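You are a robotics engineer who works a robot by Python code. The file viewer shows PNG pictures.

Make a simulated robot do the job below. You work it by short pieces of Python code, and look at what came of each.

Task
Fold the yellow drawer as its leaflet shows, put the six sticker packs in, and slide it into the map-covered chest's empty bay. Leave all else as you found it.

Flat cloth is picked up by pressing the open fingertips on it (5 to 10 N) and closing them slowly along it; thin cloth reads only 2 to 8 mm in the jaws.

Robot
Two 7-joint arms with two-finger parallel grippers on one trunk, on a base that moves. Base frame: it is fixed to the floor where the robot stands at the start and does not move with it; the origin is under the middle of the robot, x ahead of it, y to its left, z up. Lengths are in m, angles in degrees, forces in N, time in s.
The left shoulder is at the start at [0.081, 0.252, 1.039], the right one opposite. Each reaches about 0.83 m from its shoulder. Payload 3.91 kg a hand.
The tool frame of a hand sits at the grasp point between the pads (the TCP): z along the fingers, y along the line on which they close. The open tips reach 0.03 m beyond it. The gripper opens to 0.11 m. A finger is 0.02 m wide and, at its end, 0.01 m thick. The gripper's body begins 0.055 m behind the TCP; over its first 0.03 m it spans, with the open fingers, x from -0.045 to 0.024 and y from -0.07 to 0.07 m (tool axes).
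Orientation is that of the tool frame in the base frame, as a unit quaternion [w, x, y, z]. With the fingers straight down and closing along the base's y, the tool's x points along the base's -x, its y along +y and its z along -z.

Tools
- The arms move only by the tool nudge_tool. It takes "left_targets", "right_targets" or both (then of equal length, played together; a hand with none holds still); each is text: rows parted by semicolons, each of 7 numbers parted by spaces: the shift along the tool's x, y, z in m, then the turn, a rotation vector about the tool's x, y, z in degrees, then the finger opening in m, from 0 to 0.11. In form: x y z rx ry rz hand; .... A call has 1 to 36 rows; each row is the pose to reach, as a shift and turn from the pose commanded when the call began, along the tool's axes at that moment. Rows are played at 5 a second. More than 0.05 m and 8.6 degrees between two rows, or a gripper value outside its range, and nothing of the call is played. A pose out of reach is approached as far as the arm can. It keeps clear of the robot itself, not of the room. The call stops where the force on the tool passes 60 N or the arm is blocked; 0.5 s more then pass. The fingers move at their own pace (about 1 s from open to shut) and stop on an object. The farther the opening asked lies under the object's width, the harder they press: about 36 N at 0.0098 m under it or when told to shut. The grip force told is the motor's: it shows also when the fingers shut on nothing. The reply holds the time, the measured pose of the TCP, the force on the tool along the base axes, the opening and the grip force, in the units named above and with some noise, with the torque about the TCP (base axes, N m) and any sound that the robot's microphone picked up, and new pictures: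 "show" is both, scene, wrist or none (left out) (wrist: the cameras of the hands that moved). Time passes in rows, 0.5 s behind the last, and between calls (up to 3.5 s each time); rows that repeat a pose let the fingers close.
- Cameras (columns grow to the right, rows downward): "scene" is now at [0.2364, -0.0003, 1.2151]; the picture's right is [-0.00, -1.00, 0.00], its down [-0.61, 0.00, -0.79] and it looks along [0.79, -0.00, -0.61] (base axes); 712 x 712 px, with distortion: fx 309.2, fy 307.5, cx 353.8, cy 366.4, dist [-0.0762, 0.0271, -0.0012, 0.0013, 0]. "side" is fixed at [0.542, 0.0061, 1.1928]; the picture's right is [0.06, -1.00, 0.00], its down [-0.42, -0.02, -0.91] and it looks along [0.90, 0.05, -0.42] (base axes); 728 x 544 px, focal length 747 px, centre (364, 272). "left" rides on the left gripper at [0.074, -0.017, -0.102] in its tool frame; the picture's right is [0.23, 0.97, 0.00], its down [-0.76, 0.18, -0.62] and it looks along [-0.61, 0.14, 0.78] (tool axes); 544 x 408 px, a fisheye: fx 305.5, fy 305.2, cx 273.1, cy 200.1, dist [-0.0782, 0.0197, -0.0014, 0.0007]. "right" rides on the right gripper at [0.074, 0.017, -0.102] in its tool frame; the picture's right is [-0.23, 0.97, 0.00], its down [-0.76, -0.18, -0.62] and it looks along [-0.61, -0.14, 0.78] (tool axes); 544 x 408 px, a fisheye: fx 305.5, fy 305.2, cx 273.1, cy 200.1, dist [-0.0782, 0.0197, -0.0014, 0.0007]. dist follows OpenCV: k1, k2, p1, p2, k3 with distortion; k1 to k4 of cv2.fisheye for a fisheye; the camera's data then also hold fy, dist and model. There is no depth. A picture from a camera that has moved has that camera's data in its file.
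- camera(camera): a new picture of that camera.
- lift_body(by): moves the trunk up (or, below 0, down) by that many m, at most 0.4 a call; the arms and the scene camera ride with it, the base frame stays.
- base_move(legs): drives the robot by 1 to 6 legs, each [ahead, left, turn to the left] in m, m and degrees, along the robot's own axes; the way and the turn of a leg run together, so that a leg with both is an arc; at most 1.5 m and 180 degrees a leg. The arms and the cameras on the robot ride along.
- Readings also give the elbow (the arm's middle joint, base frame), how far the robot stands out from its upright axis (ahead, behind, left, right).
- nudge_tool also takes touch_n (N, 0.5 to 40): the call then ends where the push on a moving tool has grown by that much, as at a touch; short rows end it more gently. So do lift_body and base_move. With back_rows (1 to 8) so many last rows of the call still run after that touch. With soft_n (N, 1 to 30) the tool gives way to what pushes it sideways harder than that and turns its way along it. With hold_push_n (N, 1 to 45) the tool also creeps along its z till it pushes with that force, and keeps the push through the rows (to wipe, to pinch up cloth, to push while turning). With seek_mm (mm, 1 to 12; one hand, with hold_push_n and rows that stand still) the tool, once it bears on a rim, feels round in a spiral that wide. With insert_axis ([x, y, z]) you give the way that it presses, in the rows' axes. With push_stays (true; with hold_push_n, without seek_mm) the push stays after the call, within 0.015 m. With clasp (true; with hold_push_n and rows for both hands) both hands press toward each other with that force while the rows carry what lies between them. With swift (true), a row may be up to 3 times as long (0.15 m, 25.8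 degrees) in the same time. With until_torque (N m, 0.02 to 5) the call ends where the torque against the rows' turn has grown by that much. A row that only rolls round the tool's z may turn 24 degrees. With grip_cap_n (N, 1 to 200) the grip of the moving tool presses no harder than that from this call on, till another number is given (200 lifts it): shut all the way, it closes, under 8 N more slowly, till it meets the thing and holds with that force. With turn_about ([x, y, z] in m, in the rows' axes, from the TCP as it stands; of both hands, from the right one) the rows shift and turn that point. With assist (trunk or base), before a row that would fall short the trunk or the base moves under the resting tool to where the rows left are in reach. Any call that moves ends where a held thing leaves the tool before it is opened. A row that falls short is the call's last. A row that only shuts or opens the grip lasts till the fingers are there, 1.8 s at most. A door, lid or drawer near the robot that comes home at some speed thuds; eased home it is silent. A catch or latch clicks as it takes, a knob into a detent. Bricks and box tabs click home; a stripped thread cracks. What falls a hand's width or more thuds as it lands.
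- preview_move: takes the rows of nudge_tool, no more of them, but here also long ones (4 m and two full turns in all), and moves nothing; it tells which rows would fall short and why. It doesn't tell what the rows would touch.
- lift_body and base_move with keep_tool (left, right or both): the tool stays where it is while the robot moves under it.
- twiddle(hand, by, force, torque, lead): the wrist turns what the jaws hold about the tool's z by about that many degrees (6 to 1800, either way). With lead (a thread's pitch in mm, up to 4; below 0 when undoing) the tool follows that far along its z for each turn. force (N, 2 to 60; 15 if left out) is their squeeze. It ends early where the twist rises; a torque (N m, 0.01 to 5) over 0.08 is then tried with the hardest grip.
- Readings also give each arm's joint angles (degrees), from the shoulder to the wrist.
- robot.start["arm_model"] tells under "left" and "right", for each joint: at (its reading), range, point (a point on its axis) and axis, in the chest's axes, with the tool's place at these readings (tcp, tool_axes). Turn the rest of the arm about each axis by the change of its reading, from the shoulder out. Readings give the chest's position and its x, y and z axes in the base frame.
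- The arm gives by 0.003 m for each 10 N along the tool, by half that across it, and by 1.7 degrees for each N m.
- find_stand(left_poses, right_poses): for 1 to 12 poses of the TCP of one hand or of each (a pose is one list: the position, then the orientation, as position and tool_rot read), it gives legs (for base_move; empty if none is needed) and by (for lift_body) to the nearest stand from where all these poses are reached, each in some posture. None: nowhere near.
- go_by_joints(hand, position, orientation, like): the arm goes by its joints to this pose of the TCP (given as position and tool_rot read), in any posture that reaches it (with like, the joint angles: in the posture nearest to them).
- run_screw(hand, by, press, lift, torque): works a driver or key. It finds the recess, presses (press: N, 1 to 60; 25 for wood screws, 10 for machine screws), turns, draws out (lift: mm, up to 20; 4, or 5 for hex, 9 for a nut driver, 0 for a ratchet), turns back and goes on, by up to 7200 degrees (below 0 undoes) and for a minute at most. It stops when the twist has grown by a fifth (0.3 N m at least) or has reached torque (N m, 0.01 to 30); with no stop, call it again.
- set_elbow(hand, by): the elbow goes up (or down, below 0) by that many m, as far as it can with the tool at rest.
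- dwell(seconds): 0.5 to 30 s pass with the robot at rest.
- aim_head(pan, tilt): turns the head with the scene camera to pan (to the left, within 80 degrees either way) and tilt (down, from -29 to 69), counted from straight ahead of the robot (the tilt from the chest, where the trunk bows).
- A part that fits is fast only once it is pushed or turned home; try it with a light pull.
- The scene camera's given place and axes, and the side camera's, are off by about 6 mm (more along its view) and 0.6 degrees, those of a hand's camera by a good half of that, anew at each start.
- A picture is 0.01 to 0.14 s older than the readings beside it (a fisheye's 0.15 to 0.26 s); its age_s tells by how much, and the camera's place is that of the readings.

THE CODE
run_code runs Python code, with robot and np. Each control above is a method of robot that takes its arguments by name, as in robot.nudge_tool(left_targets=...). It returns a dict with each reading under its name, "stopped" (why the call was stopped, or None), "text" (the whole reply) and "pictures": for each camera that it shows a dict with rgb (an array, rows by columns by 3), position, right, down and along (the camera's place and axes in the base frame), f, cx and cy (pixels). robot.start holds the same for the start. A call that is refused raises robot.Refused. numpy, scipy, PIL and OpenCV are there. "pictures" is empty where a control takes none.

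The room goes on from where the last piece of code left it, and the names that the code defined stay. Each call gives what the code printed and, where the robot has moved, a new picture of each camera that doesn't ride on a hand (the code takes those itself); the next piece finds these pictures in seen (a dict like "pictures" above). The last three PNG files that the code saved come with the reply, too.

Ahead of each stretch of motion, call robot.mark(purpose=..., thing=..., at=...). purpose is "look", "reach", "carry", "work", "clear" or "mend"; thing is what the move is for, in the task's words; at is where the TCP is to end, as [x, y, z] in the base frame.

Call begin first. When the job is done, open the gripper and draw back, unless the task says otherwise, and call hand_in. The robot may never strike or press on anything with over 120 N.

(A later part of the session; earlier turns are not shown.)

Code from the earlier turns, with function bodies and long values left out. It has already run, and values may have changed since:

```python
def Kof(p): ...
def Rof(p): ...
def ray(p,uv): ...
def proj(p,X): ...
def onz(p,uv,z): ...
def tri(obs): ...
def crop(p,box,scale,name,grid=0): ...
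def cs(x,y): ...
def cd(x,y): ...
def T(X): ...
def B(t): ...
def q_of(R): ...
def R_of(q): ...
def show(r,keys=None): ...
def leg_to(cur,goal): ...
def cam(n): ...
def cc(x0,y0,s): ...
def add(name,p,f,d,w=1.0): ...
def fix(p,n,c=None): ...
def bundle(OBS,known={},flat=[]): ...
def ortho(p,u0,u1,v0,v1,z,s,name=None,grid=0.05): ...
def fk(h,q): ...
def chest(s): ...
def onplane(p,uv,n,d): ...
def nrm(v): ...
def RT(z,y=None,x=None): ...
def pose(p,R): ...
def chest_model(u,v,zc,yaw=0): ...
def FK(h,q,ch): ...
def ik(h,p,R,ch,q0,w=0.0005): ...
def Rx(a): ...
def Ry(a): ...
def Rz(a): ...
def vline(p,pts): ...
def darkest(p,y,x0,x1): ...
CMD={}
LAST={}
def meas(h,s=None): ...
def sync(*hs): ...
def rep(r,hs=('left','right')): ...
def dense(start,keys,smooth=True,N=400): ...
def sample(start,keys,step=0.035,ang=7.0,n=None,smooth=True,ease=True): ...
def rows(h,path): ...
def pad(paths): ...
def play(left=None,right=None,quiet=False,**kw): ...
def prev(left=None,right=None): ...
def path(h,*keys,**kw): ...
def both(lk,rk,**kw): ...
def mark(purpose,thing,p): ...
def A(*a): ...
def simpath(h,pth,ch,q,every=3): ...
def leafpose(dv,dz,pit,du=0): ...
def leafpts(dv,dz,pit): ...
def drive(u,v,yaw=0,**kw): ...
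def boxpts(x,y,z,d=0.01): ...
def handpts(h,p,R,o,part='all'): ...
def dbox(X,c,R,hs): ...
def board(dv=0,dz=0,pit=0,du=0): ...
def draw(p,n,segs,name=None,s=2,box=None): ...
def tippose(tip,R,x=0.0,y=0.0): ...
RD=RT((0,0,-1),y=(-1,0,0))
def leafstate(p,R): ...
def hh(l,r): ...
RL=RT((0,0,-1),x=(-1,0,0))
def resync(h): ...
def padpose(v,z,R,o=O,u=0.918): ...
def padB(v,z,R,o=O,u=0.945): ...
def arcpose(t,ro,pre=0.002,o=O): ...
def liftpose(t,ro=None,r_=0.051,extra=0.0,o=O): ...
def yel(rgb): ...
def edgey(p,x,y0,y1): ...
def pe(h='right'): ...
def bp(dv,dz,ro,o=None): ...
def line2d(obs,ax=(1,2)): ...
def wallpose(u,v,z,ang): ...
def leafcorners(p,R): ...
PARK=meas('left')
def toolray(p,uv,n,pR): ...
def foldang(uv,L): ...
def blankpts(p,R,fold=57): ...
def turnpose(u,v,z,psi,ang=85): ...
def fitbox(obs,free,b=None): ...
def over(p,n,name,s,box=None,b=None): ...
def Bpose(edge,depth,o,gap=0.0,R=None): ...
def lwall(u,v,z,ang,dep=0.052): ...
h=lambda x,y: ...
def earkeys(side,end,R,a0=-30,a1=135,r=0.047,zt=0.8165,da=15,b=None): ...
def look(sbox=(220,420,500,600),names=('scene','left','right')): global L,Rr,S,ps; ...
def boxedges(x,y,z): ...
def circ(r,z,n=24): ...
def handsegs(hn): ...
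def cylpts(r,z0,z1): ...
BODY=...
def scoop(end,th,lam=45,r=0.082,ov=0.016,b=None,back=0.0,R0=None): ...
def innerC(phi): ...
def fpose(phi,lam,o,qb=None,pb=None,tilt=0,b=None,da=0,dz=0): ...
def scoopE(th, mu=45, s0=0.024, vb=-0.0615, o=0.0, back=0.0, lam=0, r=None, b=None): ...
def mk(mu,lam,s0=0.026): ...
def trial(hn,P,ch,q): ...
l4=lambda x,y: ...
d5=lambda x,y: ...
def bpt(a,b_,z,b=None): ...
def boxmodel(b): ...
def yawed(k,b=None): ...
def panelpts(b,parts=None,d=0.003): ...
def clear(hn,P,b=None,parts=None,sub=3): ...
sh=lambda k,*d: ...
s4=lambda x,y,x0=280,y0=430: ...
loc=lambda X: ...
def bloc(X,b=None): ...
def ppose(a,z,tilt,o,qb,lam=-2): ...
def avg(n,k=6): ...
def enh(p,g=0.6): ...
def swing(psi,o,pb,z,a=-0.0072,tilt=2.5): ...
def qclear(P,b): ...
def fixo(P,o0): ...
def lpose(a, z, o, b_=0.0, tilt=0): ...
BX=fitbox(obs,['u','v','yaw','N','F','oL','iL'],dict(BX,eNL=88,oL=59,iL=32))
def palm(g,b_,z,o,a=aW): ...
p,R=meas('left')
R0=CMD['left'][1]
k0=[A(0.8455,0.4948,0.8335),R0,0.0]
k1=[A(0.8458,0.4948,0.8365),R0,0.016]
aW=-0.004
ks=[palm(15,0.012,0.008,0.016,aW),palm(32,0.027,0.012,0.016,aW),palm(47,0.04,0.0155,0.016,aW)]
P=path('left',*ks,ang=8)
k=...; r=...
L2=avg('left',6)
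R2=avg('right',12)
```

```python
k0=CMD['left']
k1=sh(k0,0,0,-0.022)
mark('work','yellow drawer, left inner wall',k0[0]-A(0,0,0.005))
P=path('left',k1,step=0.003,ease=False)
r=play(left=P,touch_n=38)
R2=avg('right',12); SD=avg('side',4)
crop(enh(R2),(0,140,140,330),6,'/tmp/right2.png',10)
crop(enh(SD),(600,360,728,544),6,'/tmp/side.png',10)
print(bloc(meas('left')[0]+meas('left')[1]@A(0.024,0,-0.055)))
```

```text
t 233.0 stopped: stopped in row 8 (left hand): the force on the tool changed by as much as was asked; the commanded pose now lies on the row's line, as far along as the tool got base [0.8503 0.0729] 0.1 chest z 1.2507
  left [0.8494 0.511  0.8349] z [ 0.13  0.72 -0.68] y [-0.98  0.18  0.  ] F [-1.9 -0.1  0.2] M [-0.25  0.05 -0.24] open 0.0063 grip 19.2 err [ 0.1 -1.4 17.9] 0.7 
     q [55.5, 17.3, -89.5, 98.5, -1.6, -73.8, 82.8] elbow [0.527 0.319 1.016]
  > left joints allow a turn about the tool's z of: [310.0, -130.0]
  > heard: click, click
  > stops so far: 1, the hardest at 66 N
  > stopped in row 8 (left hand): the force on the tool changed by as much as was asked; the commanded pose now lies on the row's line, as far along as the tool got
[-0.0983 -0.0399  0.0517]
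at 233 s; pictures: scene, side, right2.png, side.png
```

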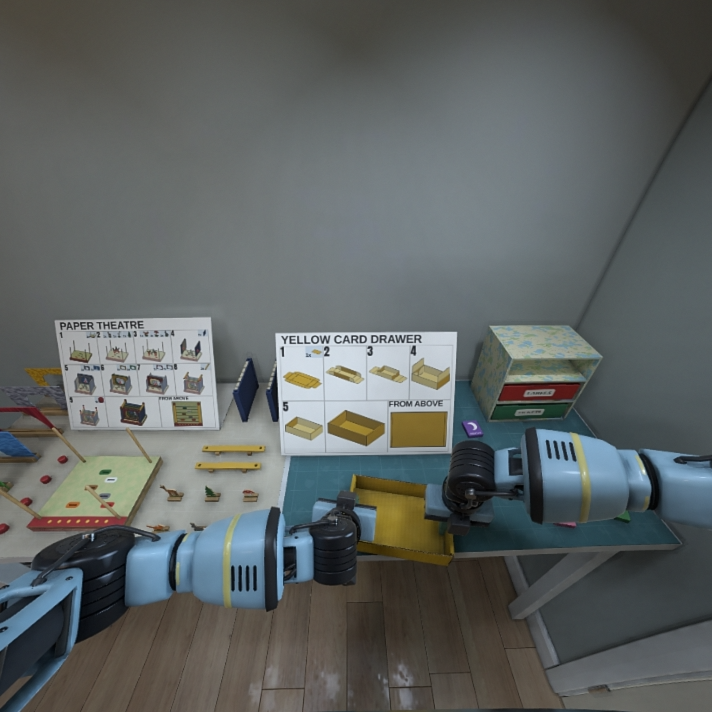

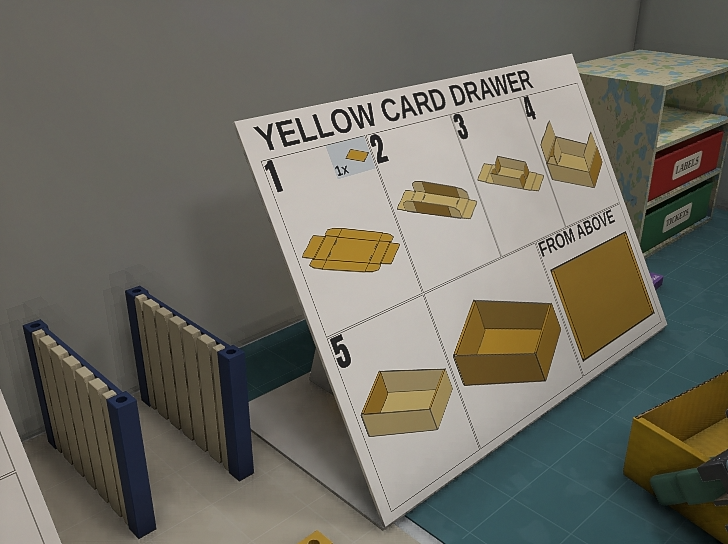

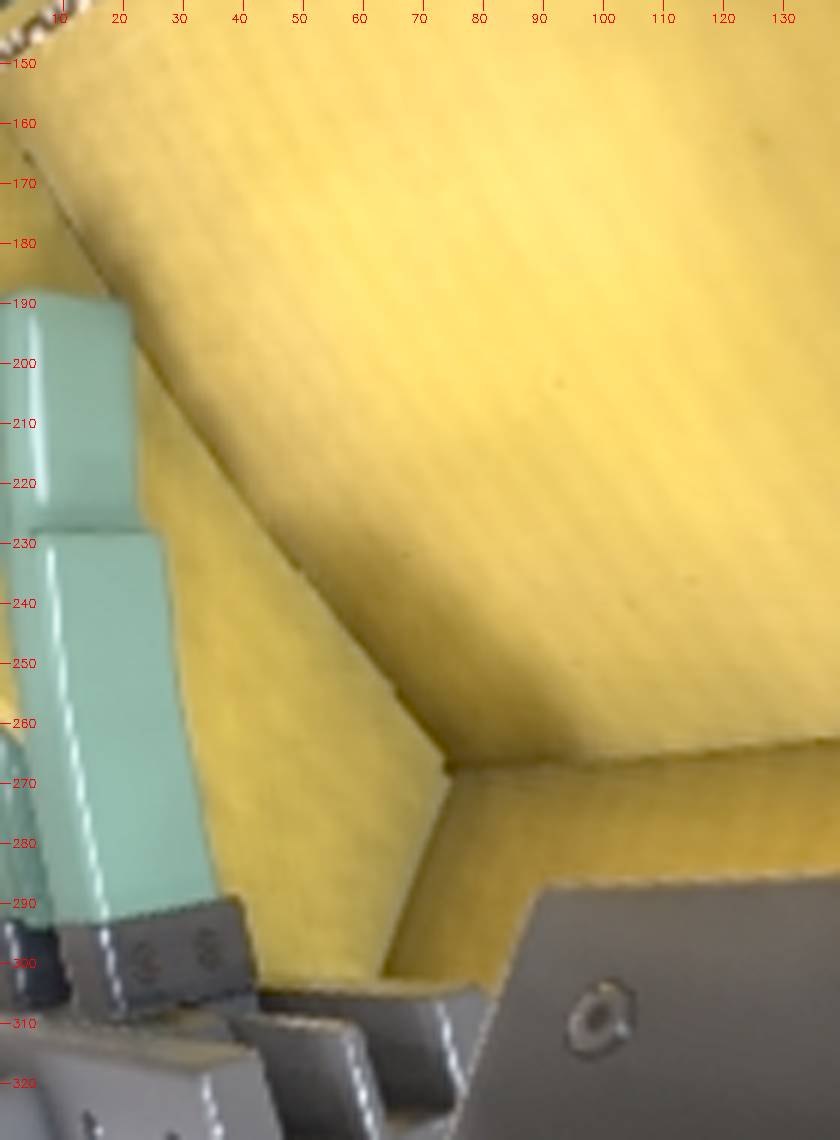

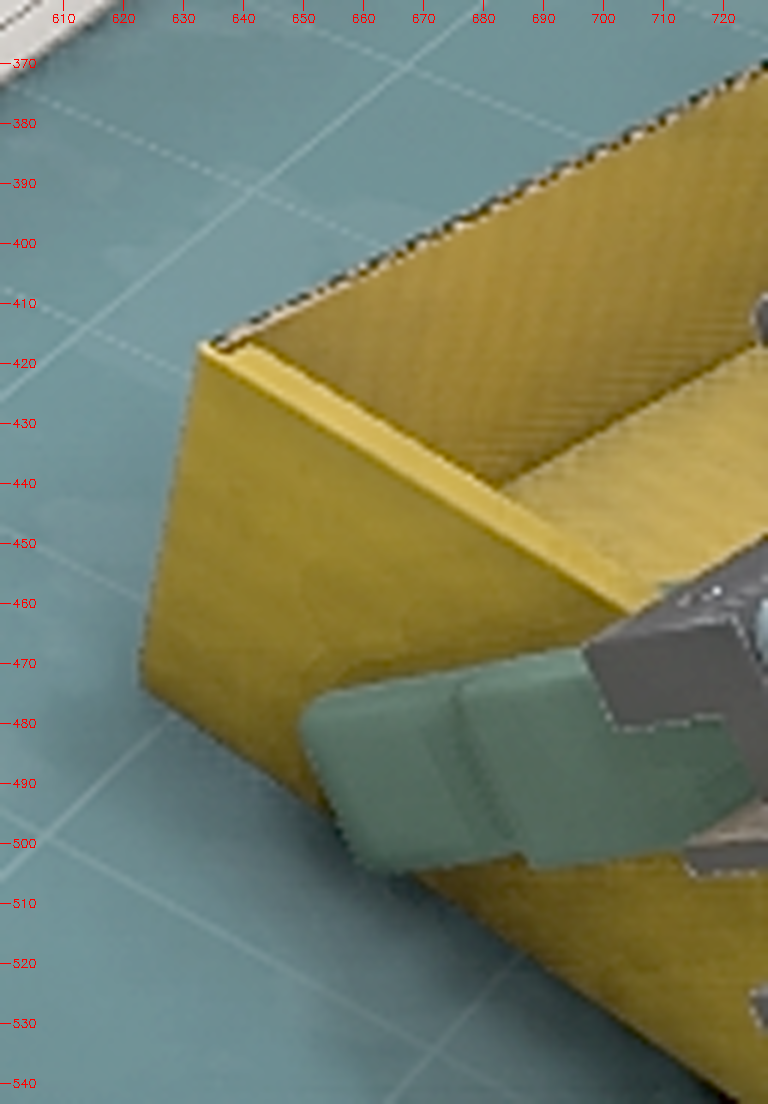

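```python
sync('left','right')
print(CMD); print(PARK)
rep(LAST['r'])
print(BODY.min(0),BODY.max(0))
```

```text
{'left': [array([0.8494, 0.511 , 0.8349]), array([[-0.1201, -0.9845,  0.1279],
       [-0.6694,  0.1755,  0.7219],
       [-0.7331,  0.0011, -0.6801]]), np.float64(0.0)], 'right': [array([1.0404, 0.4624, 0.8377]), array([[ 0.1813,  0.9834,  0.0048],
       [ 0.9834, -0.1813,  0.0088],
       [ 0.0095,  0.0032, -1.    ]]), 0.0]}
(array([0.8946, 0.7944, 1.0533]), array([[ 0.816 , -0.0025,  0.578 ],
       [ 0.2875, -0.8657, -0.4097],
       [ 0.5014,  0.5005, -0.7057]]))
t 233.0 stopped: stopped in row 8 (left hand): the force on the tool changed by as much as was asked; the commanded pose now lies on the row's line, as far along as the tool got base [0.8503 0.0729] 0.1 chest z 1.2507
  left [0.8494 0.511  0.8349] z [ 0.13  0.72 -0.68] y [-0.98  0.18  0.  ] F [-1.9 -0.1  0.2] M [-0.25  0.05 -0.24] open 0.0063 grip 19.2 err [0. 0. 0.] 0.0 
     q [55.5, 17.3, -89.5, 98.5, -1.6, -73.8, 82.8] elbow [0.527 0.319 1.016]
  right [1.0404 0.4624 0.8377] z [ 0.    0.01 -1.  ] y [ 0.98 -0.18  0.  ] F [ 0.6 -0.3  2.1] M [ 0.11 -0.05  0.02] open 0.0063 grip 20.9 err [0. 0. 0.] 0.0 
     q [78.8, 41.1, -101.4, 104.9, -114.2, 70.5, 80.2] elbow [1.301 0.336 1.142]
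  > left joints allow a turn about the tool's z of: [310.0, -130.0]
  > heard: click, click
  > stops so far: 1, the hardest at 66 N
  > stopped in row 8 (left hand): the force on the tool changed by as much as was asked; the commanded pose now lies on the row's line, as far along as the tool got
[-0.046 -0.064 -0.24 ] [ 0.043  0.064 -0.055]
at 233 s; pictures: none, as the robot has not moved
```

```python
RV=Rz(-90)@RL; print(RV.round(2))
ch=chest(LAST['r']); q=np.array(LAST['r']['right_joint angles'])
tests=[('slide',[A(1.173,0.53,0.8385),RV,0]),
('purple',[A(1.18,0.724,0.806)-Rx(22)@RV@A(0,0,0.03),Rz(4)@Rx(22)@RV,0.07]),
('place0',[A(1.027,0.53,0.808)-Rx(22)@RV@A(0,0,0.03),Rx(22)@RV,0.07]),
('orange',[A(1.25,0.563,0.836),Rz(-35)@RL,0.07]),
('place1',[A(1.075,0.53,0.838),RL,0.07]),
('pink',[A(1.298,0.483,0.836),Rz(-10)@RL,0.07]),
('teal',[A(1.367,0.586,0.836),Rz(-4)@RL,0.07]),
('green',[A(1.423,0.492,0.836),Rz(-18)@RL,0.07]),
('blue',[A(1.445,0.565,0.836),RL,0.07]),
('blueup',[A(1.445,0.565,0.89),RL,0.07]),
('front',[A(1.075,0.464,0.845),RL,0.07]),
('pre',[A(1.35,0.61,0.995),RL,0.07]),
('in',[A(1.35,0.73,0.995),RL,0.07])]
k=CMD['right']
for nm,kk in tests:
    P=sample(k,[kk]); E,Q,er=trial('right',P,ch,q); q=Q[-1]; k=kk
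    print(nm,E[-1].round(3),q.round(0),round(er,2),'maxu',E[:,0].max().round(3))
kp=tests[1][1]; X=handpts('right',*kp)
print('leaf',dbox(X,*leafstate(*PARK)),'chest',dbox(X,A(1.3495,0.8275,0.9125),np.eye(3),(0.1175,0.0725,0.111)))
```

```text
[[-0.  1.  0.]
 [ 1.  0.  0.]
 [ 0.  0. -1.]]
slide [1.338 0.307 1.164] [  81.   50. -100.   89. -103.   65.   43.] 0.0 maxu 1.338
purple [1.246 0.366 1.134] [  79.   31.  -94.   48. -102.   45.   19.] 0.0 maxu 1.333
place0 [1.291 0.331 1.122] [  74.   40.  -99.  105. -140.   66.   80.] 0.0 maxu 1.298
orange [1.341 0.307 1.172] [  83.   51. -103.   75.  -94.   62.  -29.] 0.0 maxu 1.344
place1 [1.287 0.352 1.166] [  85.   39. -106.   90. -103.   65.  -34.] 0.0 maxu 1.339
pink [1.392 0.241 1.193] [  84.   66. -108.   90.  -98.   58.  -52.] 0.0 maxu 1.392
teal [1.334 0.312 1.164] [  82.   49. -101.   49.  -82.   63.  -87.] 0.0 maxu 1.388
green [1.397 0.23  1.188] [  81.   67. -103.   69.  -85.   58.  -71.] 0.0 maxu 1.397
blue [1.335 0.306 1.153] [  78.   49.  -98.   34.  -77.   64. -107.] 0.0 maxu 1.39
blueup [1.361 0.288 1.188] [  85.   56.  -99.   46.  -81.   69. -101.] 0.0 maxu 1.361
front [1.319 0.326 1.164] [  83.   46. -106.  106. -111.   67.  -24.] 0.0 maxu 1.383
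pre [1.354 0.305 1.232] [ 97.  54. -97.  61. -87.  81. -84.] 0.0 maxu 1.368
in [1.221 0.397 1.215] [  95.   26.  -96.   11.  -84.   77. -105.] 26.64 maxu 1.338
leaf 0.010598845355205999 chest 0.015819911616457884
at 233 s; pictures: none, as the robot has not moved
```

```python
for bu,bv in[(0.85,0.073),(0.85,0.15),(0.85,0.236),(0.89,0.236),(0.93,0.236)]:
    ch=chest_model(bu,bv,1.25); q=np.array(LAST['r']['right_joint angles']); k=CMD['right']; print(bu,bv)
    for nm,kk in tests:
        P=sample(k,[kk]); E,Q,er=trial('right',P,ch,q); q=Q[-1]; k=kk
        if nm in('place1','pink','green','blue','front','pre','in','place0'): print('  ',nm,E[-1].round(3),q.round(0),round(er,2))
```

```text
0.85 0.073
   place0 [1.294 0.337 1.12 ] [  74.   40.  -99.  107. -141.   67.   81.] 0.0
   place1 [1.291 0.358 1.166] [  86.   39. -107.   92. -104.   65.  -32.] 0.0
   pink [1.396 0.244 1.194] [  85.   67. -108.   92.  -99.   58.  -51.] 0.0
   green [1.401 0.232 1.19 ] [  82.   69. -104.   71.  -86.   57.  -70.] 0.0
   blue [1.347 0.304 1.159] [  79.   52.  -99.   40.  -77.   63. -105.] 0.0
   front [1.322 0.332 1.164] [  84.   46. -106.  108. -112.   67.  -22.] 0.0
   pre [1.361 0.305 1.232] [ 98.  56. -97.  64. -87.  81. -82.] 0.0
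   in [1.223 0.404 1.215] [  96.   26.  -95.   11.  -84.   78. -106.] 22.51
0.85 0.15
   place0 [1.314 0.39  1.109] [  70.   44. -101.  121. -150.   74.   90.] 0.0
   place1 [1.321 0.413 1.174] [  87.   46. -112.  109. -112.   64.  -20.] 0.0
   pink [1.42  0.268 1.211] [  88.   77. -116.  107. -106.   55.  -44.] 0.0
   green [1.426 0.247 1.214] [  86.   81. -113.   87.  -91.   52.  -64.] 0.0
   blue [1.401 0.311 1.196] [  85.   69. -110.   67.  -81.   56.  -93.] 0.0
   front [1.344 0.387 1.165] [  83.   51. -111.  122. -120.   68.  -11.] 0.0
   pre [1.405 0.312 1.242] [ 102.   70. -102.   87.  -89.   79.  -74.] 0.0
   in [1.317 0.426 1.23 ] [ 98.  45. -99.  45. -83.  81. -91.] 0.0
0.85 0.236
   place0 [1.326 0.45  1.089] [  64.   47. -105.  133. -160.   82.   98.] 0.0
   place1 [1.344 0.474 1.168] [  84.   51. -116.  125. -123.   66.   -6.] 0.0
   pink [1.434 0.288 1.223] [  87.   88. -121.  120. -117.   53.  -39.] 0.0
   green [1.436 0.261 1.23 ] [  88.   93. -119.  101.  -99.   49.  -61.] 0.0
   blue [1.428 0.324 1.218] [  89.   82. -117.   86.  -88.   51.  -87.] 0.0
   front [1.36  0.448 1.153] [  78.   55. -116.  136. -133.   71.    1.] 0.0
   pre [1.431 0.317 1.242] [ 103.   85. -103.  106.  -93.   80.  -69.] 0.0
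   in [1.389 0.429 1.241] [ 101.   64. -102.   77.  -87.   79.  -77.] 0.0
0.89 0.236
   place0 [1.328 0.475 1.074] [  64.   39. -105.  131. -159.   86.  101.] 0.0
   place1 [1.35  0.507 1.167] [  86.   43. -118.  124. -122.   66.    0.] 0.0
   pink [1.47  0.313 1.218] [  91.   84. -126.  125. -122.   54.  -28.] 0.0
   green [1.476 0.265 1.228] [  93.   93. -124.  108. -105.   50.  -52.] 0.0
   blue [1.468 0.327 1.221] [  94.   82. -122.   93.  -94.   51.  -77.] 0.0
   front [1.363 0.486 1.144] [  80.   46. -117.  135. -132.   73.    9.] 0.0
   pre [1.468 0.331 1.245] [ 107.   82. -107.  111.  -93.   79.  -61.] 0.0
   in [1.424 0.437 1.248] [ 104.   62. -105.   83.  -87.   78.  -70.] 0.0
0.93 0.236
   place0 [1.327 0.497 1.064] [  65.   31. -106.  127. -157.   90.  104.] 0.0
   place1 [1.351 0.534 1.166] [  88.   35. -119.  122. -121.   66.    6.] 0.0
   pink [1.502 0.348 1.215] [  93.   77. -130.  128. -125.   55.  -18.] 0.0
   green [1.515 0.276 1.226] [  97.   91. -129.  113. -110.   51.  -42.] 0.0
   blue [1.506 0.336 1.224] [  98.   80. -127.   99.  -98.   51.  -68.] 0.0
   front [1.36  0.519 1.139] [  81.   37. -118.  132. -130.   74.   15.] 0.0
   pre [1.503 0.35  1.25 ] [ 110.   79. -111.  115.  -94.   78.  -54.] 0.0
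   in [1.456 0.449 1.256] [ 107.   60. -109.   87.  -86.   76.  -64.] 0.0
at 233 s; pictures: none, as the robot has not moved
```

```python
k0=CMD['left']
k1=[k0[0]+A(0,0,0.004),k0[1],0.028]
k2=[k0[0]+A(0,-0.003,0.062),k0[1],0.034]
k3=[A(0.79,0.475,0.965),Rz(-10)@Rx(35)@RD,0.04]
PL=fixo([k1]+sample(k1,[k2,k3],step=0.03),0.0)
mark('clear','yellow drawer',k3[0])
r=play(left=PL)
L=avg('left',4); R2=avg('right',8)
crop(enh(R2),(0,140,140,330),6,'/tmp/right2.png',10)
kr=[A(1.173,0.53,0.8385),RV,0.0]
mark('carry','yellow drawer',kr[0])
k0=CMD['right']
PR=path('right',[(k0[0]+kr[0])/2+A(0,0.005,0.003),Rz(-5)@RV,0.0],kr,step=0.03)
r=play(right=PR)
look((300,380,660,600))
```

```text
t 235.1 stopped: None base [0.8503 0.0729] 0.1 chest z 1.2512
  left [0.7905 0.4714 0.9648] z [ 0.09  0.58 -0.81] y [-0.99  0.16  0.  ] F [ 0.2 -1.5 -0.6] M [ 0.01 -0.01  0.  ] open 0.0402 grip 0.2 err [ 0.5 -3.6 -0.2] 1.3 
     q [62.7, 27.3, -77.4, 124.4, 23.5, -95.2, 74.8] elbow [0.472 0.333 1.068]
  > left joints allow a turn about the tool's z of: [310.0, -150.0]
  > stops so far: 1, the hardest at 66 N
t 236.7 stopped: None base [0.8503 0.0729] 0.1 chest z 1.2533
  right [1.1713 0.533  0.8387] z [-0.01  0.   -1.  ] y [ 1.    0.   -0.01] F [-1.9 -1.1  3.2] M [0.23 0.02 0.11] open 0.0063 grip 20.5 err [-1.7  3.   0.2] 0.4 
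     q [79.9, 49.8, -98.8, 88.0, -103.2, 65.2, 42.1] elbow [1.337 0.308 1.16 ]
  > right joints allow a turn about the tool's z of: [130.0, -210.0]
  > stops so far: 1, the hardest at 66 N
at 237 s; pictures: scene, side, scene.png, left.png, right.png
```

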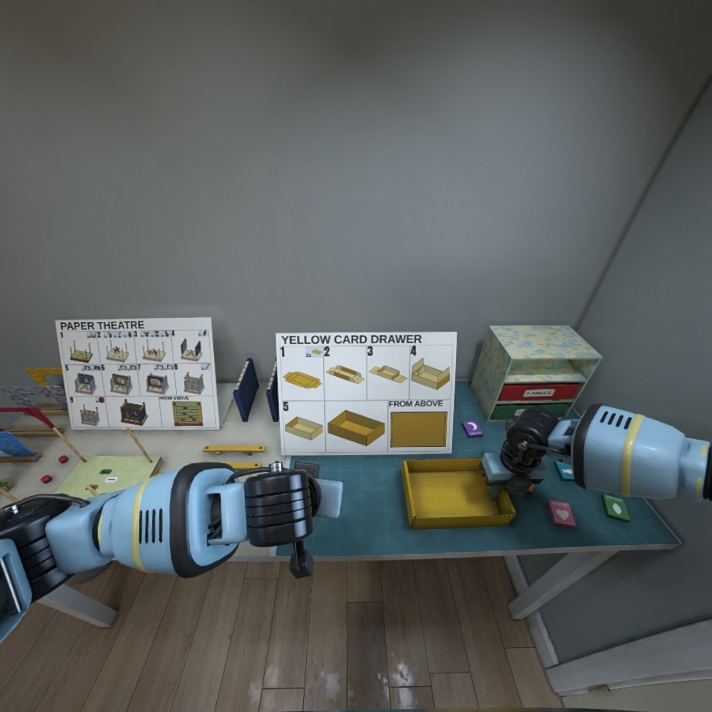

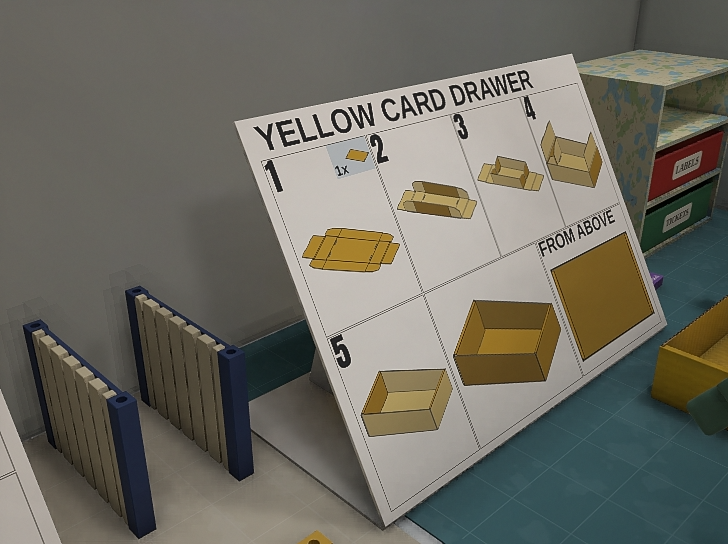

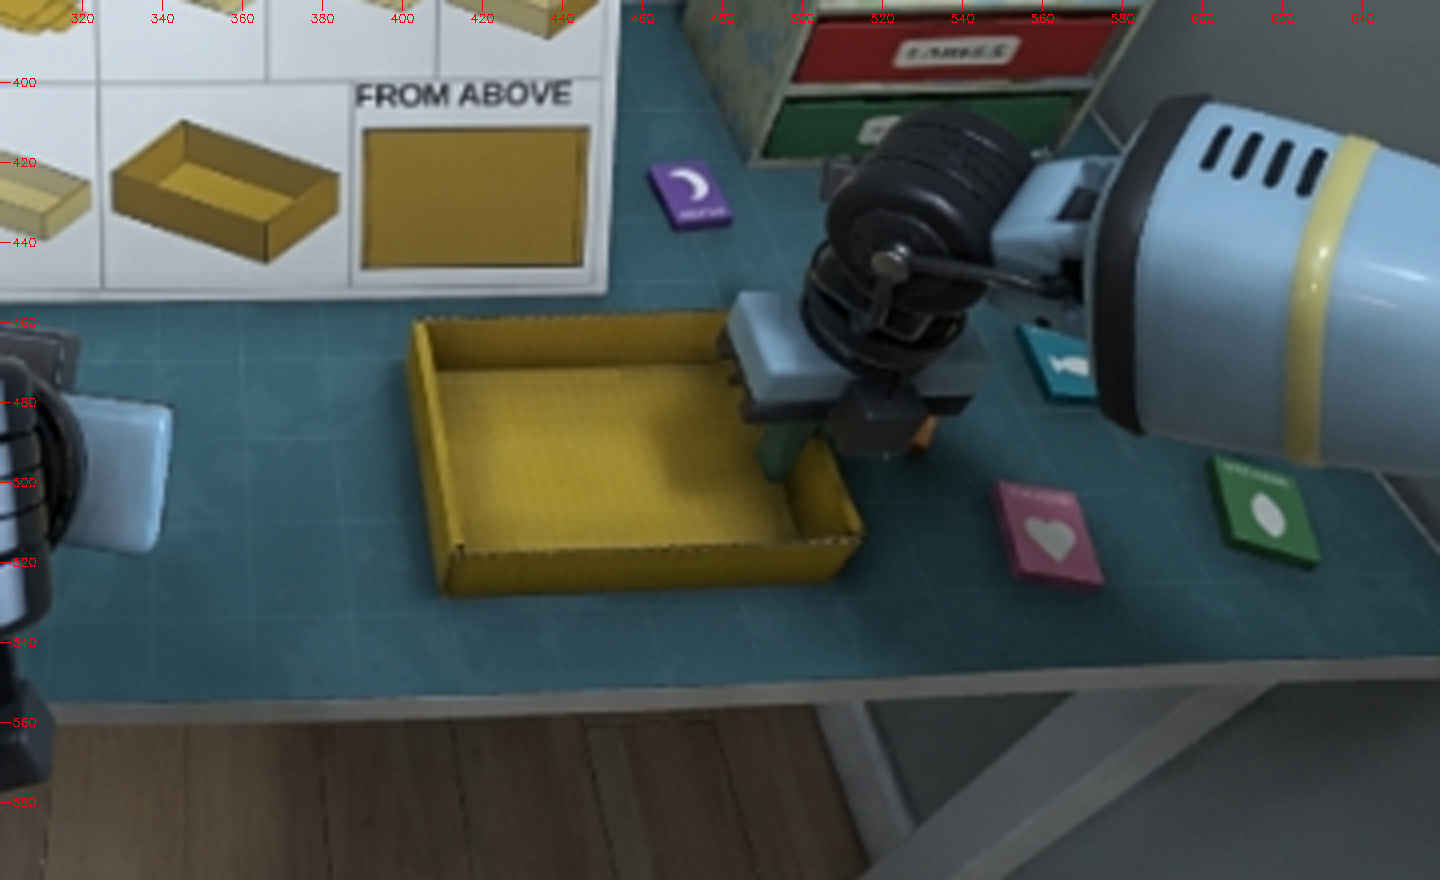

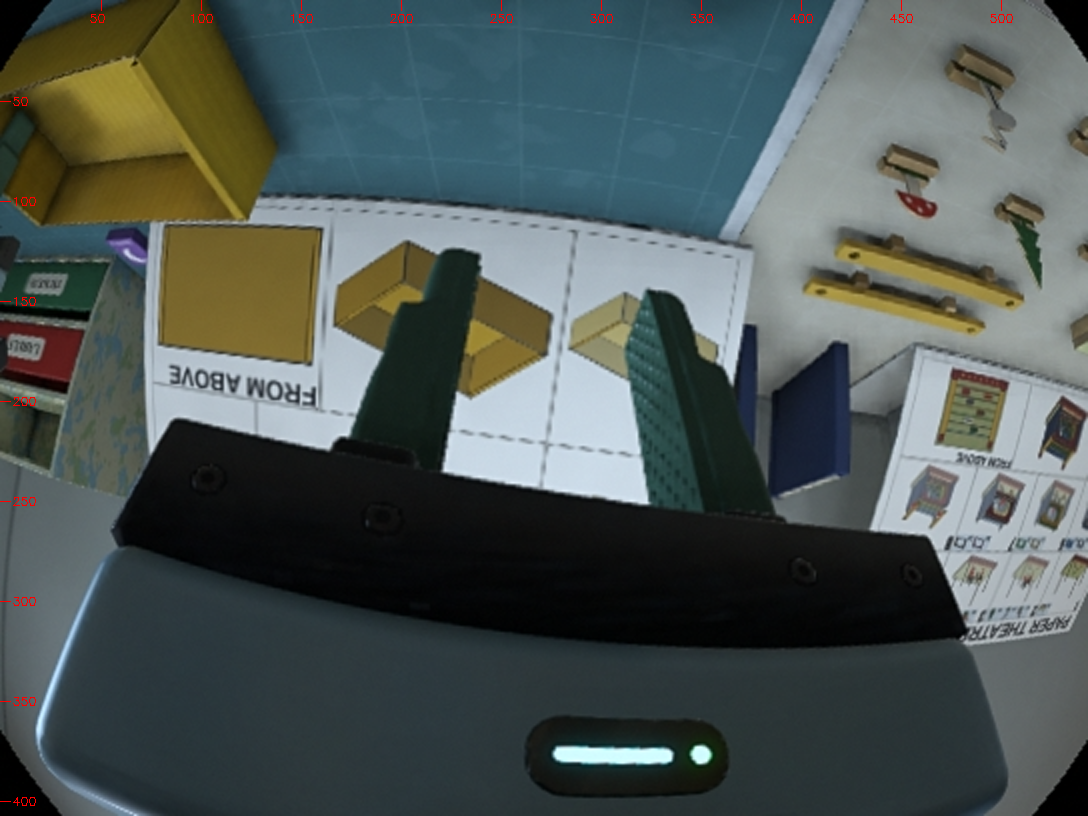

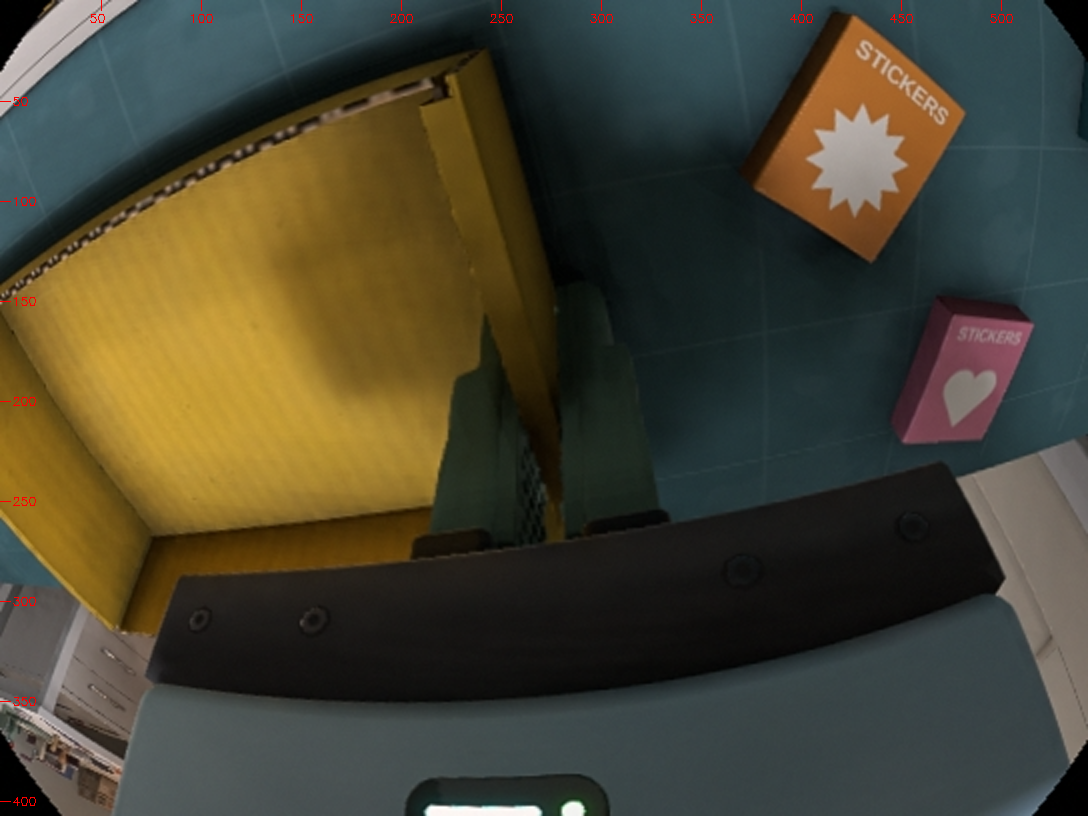

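```python
S=avg('scene',8); Rr=avg('right',4)
fR=fix(Rr,'right'); fS=fix(S,'scene')
def packfit(f,pts,z=0.8144):
    X=T(onz(f,np.array(pts,float),z)); c=X.mean(0); e=[X[(i+1)%4]-X[i] for i in range(4)]
    return c.round(4),[round(np.linalg.norm(x),4) for x in e],[round((np.degrees(np.arctan2(x[1],x[0]))+45)%90-45,1) for x in e]
for z in(0.8124,0.8144,0.8164):
    print('orange',packfit(fR,[h(853,15),h(966,113),h(872,262),h(755,187)],z))
    print('pink',packfit(fR,[h(953,313),h(1033,322),h(982,440),h(903,443)],z))
ortho(fS,1.10,1.50,0.43,0.80,0.8144,2800,'/tmp/o.png',0.02)
crop(enh(S),(450,410,500,445),16,'/tmp/s.png',5)
```

```text
orange (array([1.2541, 0.565 , 0.8124]), [np.float64(0.0403), np.float64(0.0501), np.float64(0.0394), np.float64(0.0498)], [np.float64(-36.9), np.float64(-37.5), np.float64(-37.3), np.float64(-36.5)])
pink (array([1.2991, 0.4839, 0.8124]), [np.float64(0.0394), np.float64(0.0506), np.float64(0.0398), np.float64(0.0502)], [np.float64(-12.8), np.float64(-12.1), np.float64(-13.4), np.float64(-12.5)])
orange (array([1.253 , 0.5657, 0.8144]), [np.float64(0.0396), np.float64(0.0493), np.float64(0.0388), np.float64(0.049)], [np.float64(-36.9), np.float64(-37.5), np.float64(-37.3), np.float64(-36.5)])
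pink (array([1.2973, 0.4859, 0.8144]), [np.float64(0.0388), np.float64(0.0498), np.float64(0.0391), np.float64(0.0494)], [np.float64(-12.8), np.float64(-12.1), np.float64(-13.4), np.float64(-12.5)])
orange (array([1.252 , 0.5663, 0.8164]), [np.float64(0.039), np.float64(0.0486), np.float64(0.0381), np.float64(0.0483)], [np.float64(-36.9), np.float64(-37.5), np.float64(-37.3), np.float64(-36.5)])
pink (array([1.2956, 0.4878, 0.8164]), [np.float64(0.0382), np.float64(0.049), np.float64(0.0385), np.float64(0.0486)], [np.float64(-12.8), np.float64(-12.1), np.float64(-13.4), np.float64(-12.5)])
at 237 s; pictures: o.png, s.png
```

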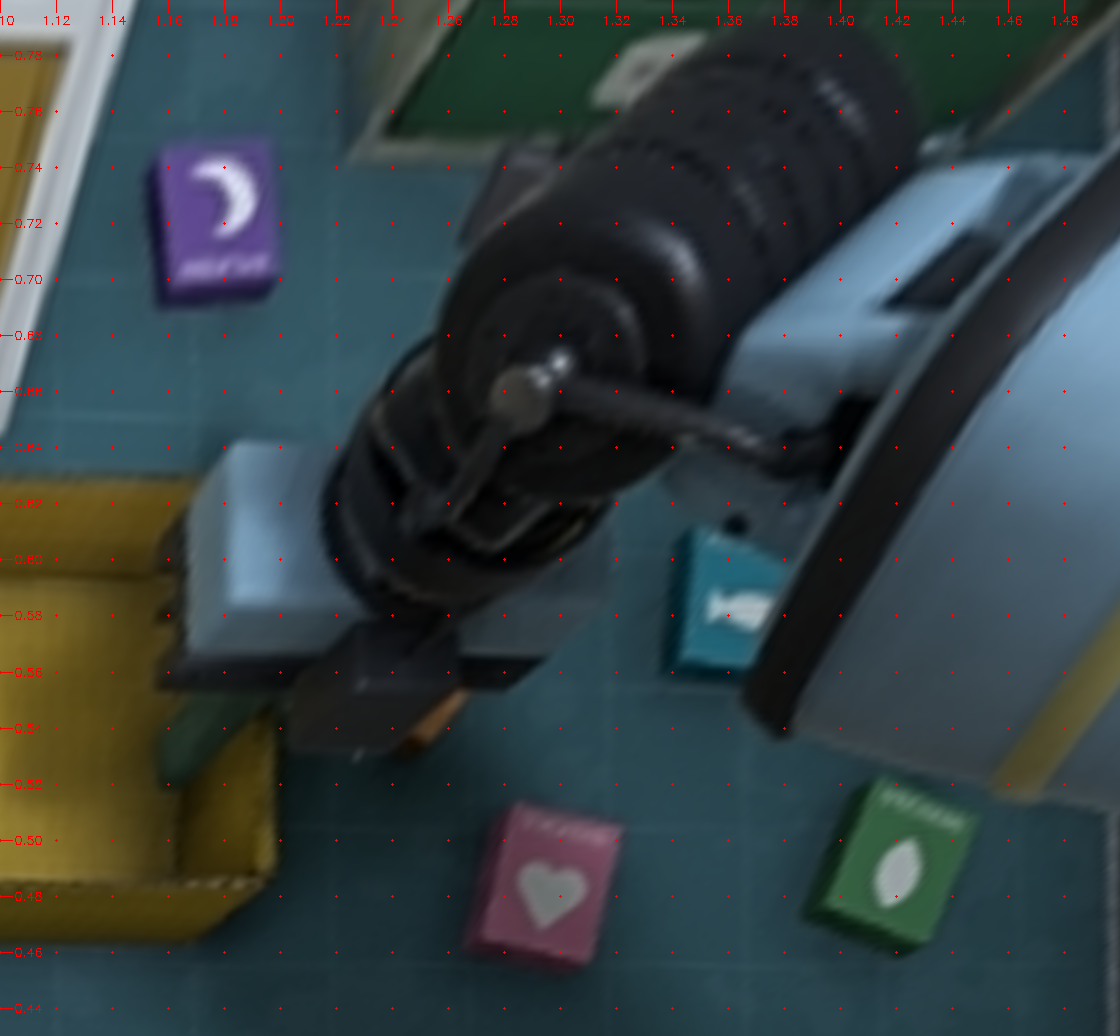

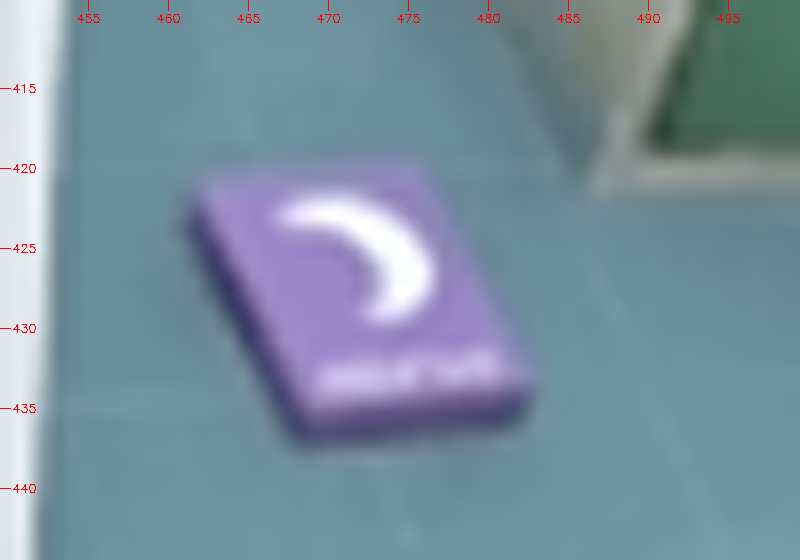

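```python
BX.update(u=1.0735,v=0.533,yaw=0.0,oL=90,sL=90,iL=90)
over(S,'scene','/tmp/s.png',6,(390,440,530,540),BX)
CH=(A(1.3495,0.8275,0.9125),np.eye(3),(0.1175,0.0725,0.111))
def tp(tip,R,o): return [np.array(tip,float)-R@A(0,0,0.03),R,o]
def chk(hn,P,start=None,leaf=None):
    Q=[start or CMD[hn]]
    for a,c in zip([Q[0]]+P[:-1],P): Q+=sample(a,[c],n=3,ease=False)
    d=np.array([[dbox(handpts(hn,*k),*(leaf or leafstate(*PARK))),dbox(handpts(hn,*k),*CH),1.519-handpts(hn,*k)[:,0].max(),handpts(hn,*k)[:,2].min()-0.8024] for k in Q])
    print('leaf,chest,wall,mat',(d.min(0)*1000).round(1),'rows',len(P)); clear(hn,P)
RP=Rz(4.5)@Rx(22)@RV
kP=tp((1.180,0.7235,0.8085),RP,0.066)
k0=CMD['right']
ka=[k0[0]+A(-0.001,0.002,0.004),RV,0.026]
P=[ka]+sample(ka,[[A(1.173,0.548,0.895),Rx(4)@RV,0.032],tp((1.177,0.63,0.885),Rz(2)@Rx(16)@RV,0.06),tp((1.180,0.705,0.852),RP,0.066),kP])
P=fixo(P,0); chk('right',P)
for k in P: print((k[0]+k[1]@A(0,0,0.03)).round(3),round(k[2],3))
```

```text
leaf,chest,wall,mat [ 11.3  15.3 269.7   2.4] rows 10
{'eNR': (np.float64(12.5), 0.0), 'F': (np.float64(25.1), 3.7), 'eFR': (np.float64(12.5), 0.0), 'oR': (np.float64(9.5), 0.0), 'sR': (np.float64(9.6), 0.7), 'iR': (np.float64(10.4), 1.0)}
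[1.172 0.532 0.812] 0.026
[1.172 0.534 0.831] 0.026
[1.173 0.547 0.861] 0.031
[1.174 0.577 0.877] 0.043
[1.176 0.612 0.884] 0.054
[1.178 0.646 0.883] 0.061
[1.179 0.678 0.871] 0.061
[1.18  0.705 0.852] 0.066
[1.18  0.72  0.823] 0.066
[1.18  0.724 0.808] 0.066
at 237 s; pictures: s.png
```

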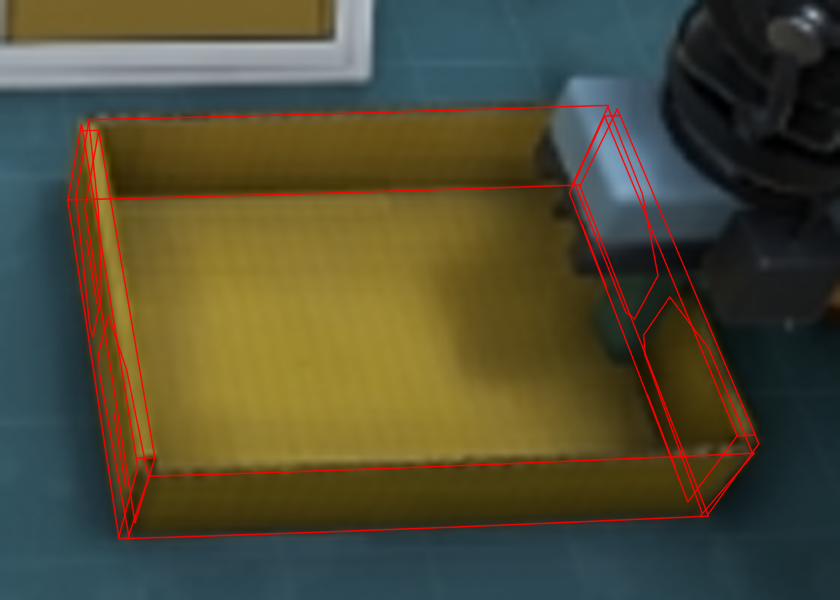

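```python
mark('reach','purple sticker pack',kP[0])
r=play(right=P[:8])
Rr=avg('right',3); fR=fix(Rr,'right')
def packseg(c,yaw,z=0.8144): return [A(c[0],c[1],z)+Rz(yaw)@A(x,y,0) for x,y in[(-.02,-.025),(.02,-.025),(.02,.025),(-.02,.025),(-.02,-.025)]]
draw(Rr,'right',[packseg((1.1785,0.7235),4.5)],'/tmp/right.png',2)
```

```text
t 238.8 stopped: None base [0.8503 0.073 ] 0.1 chest z 1.2538
  right [1.182  0.6956 0.8804] z [-0.03  0.37 -0.93] y [1.   0.07 0.  ] F [ 0.3 -0.4  0.7] M [ 0.    0.   -0.02] open 0.0654 grip 0.2 err [1.2 1.8 0.6] 0.4 
     q [82.9, 38.3, -94.5, 62.4, -105.3, 50.4, 26.2] elbow [1.287 0.352 1.165]
  > right joints allow a turn about the tool's z of: [150.0, -200.0]
  > stops so far: 1, the hardest at 66 N
at 239 s; pictures: scene, side, right.png
```

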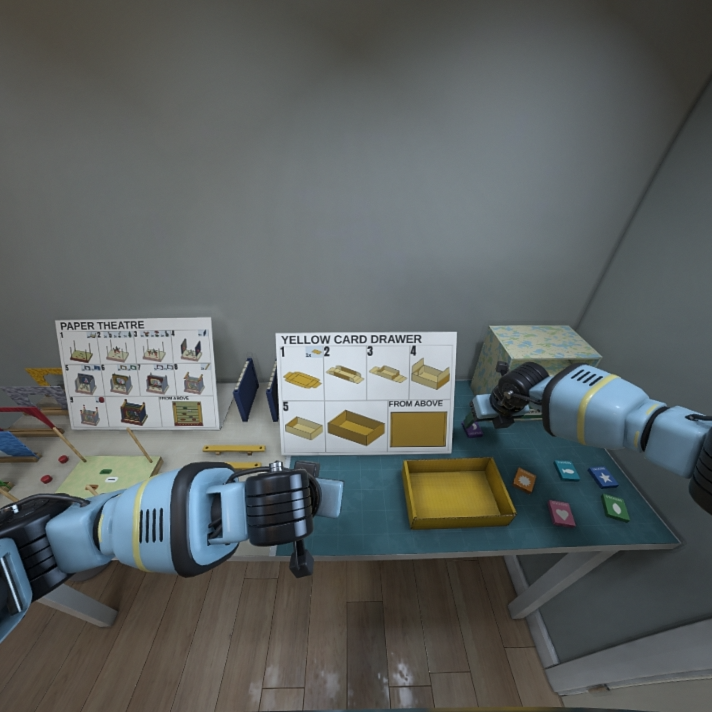

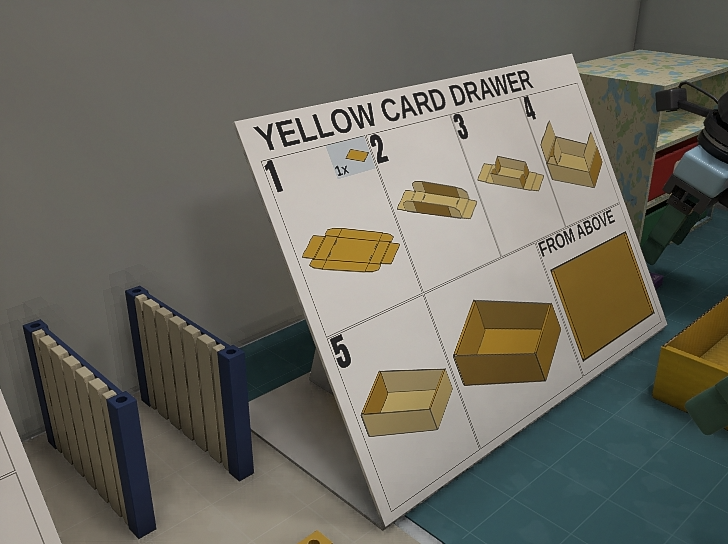

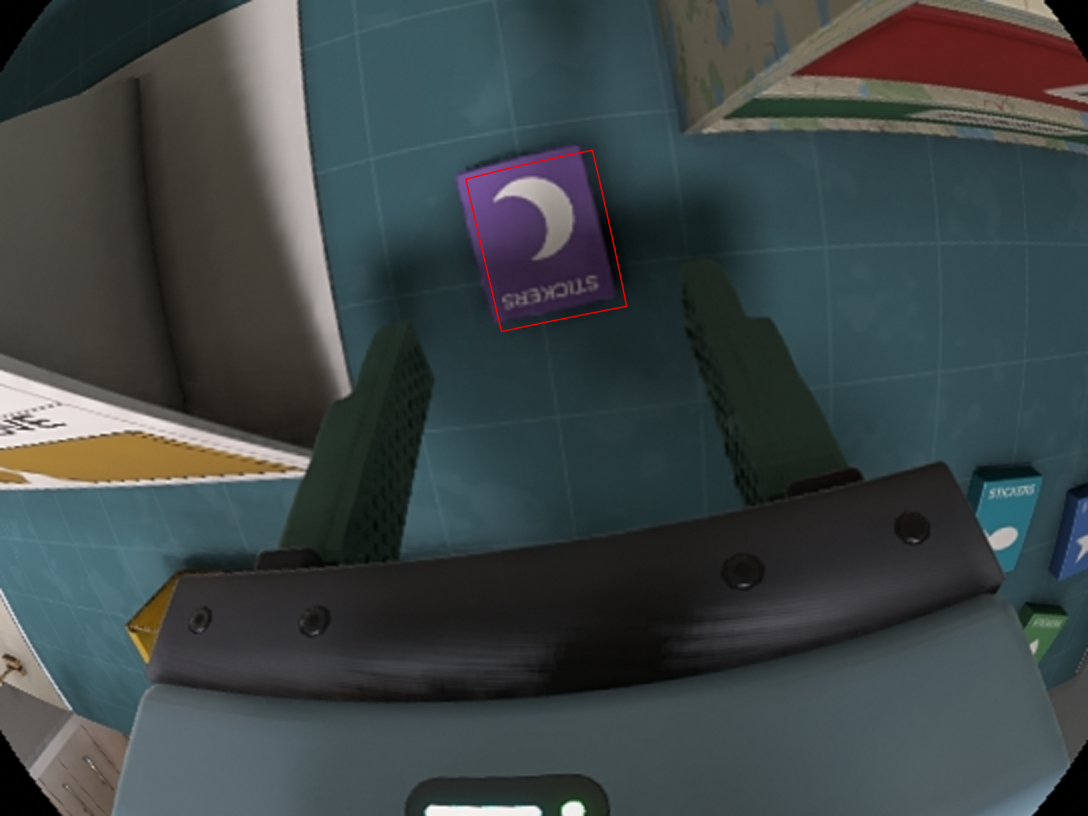

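```python
RPIC1=Rr; S1=avg('scene',8); SD1=avg('side',6)
print(packfit(fR,[h(458,177),h(580,146),h(614,297),h(496,323)]))
ortho(fix(S1,'scene'),1.20,1.50,0.44,0.64,0.8144,3600,'/tmp/o.png',0.02)
kP=tp((1.177,0.7245,0.8085),RP,0.066)
P=path('right',tp((1.178,0.72,0.825),RP,0.066),kP,step=0.02)
mark('reach','purple sticker pack',kP[0])
r=play(right=P+[[kP[0],kP[1],0.0]],grip_cap_n=15)
crop(cam('right'),(0,0,544,408),2,'/tmp/right.png')
```

```text
(array([1.1761, 0.7255, 0.8144]), [np.float64(0.0389), np.float64(0.0485), np.float64(0.0379), np.float64(0.0483)], [np.float64(5.6), np.float64(4.6), np.float64(5.4), np.float64(5.9)])
t 241.7 stopped: None base [0.8503 0.0729] 0.1 chest z 1.2537
  right [1.1794 0.7154 0.8333] z [-0.03  0.37 -0.93] y [ 1.    0.08 -0.  ] F [ 0.4 -0.2 -0.5] M [-0.02 -0.03  0.  ] open 0.0393 grip 13.5 err [ 1.5  2.1 -3. ] 0.3 
     q [78.1, 29.6, -92.7, 45.7, -101.3, 45.9, 16.9] elbow [1.239 0.365 1.134]
  > right joints allow a turn about the tool's z of: [160.0, -190.0]
  > stops so far: 1, the hardest at 66 N
at 242 s; pictures: scene, side, o.png, right.png
```

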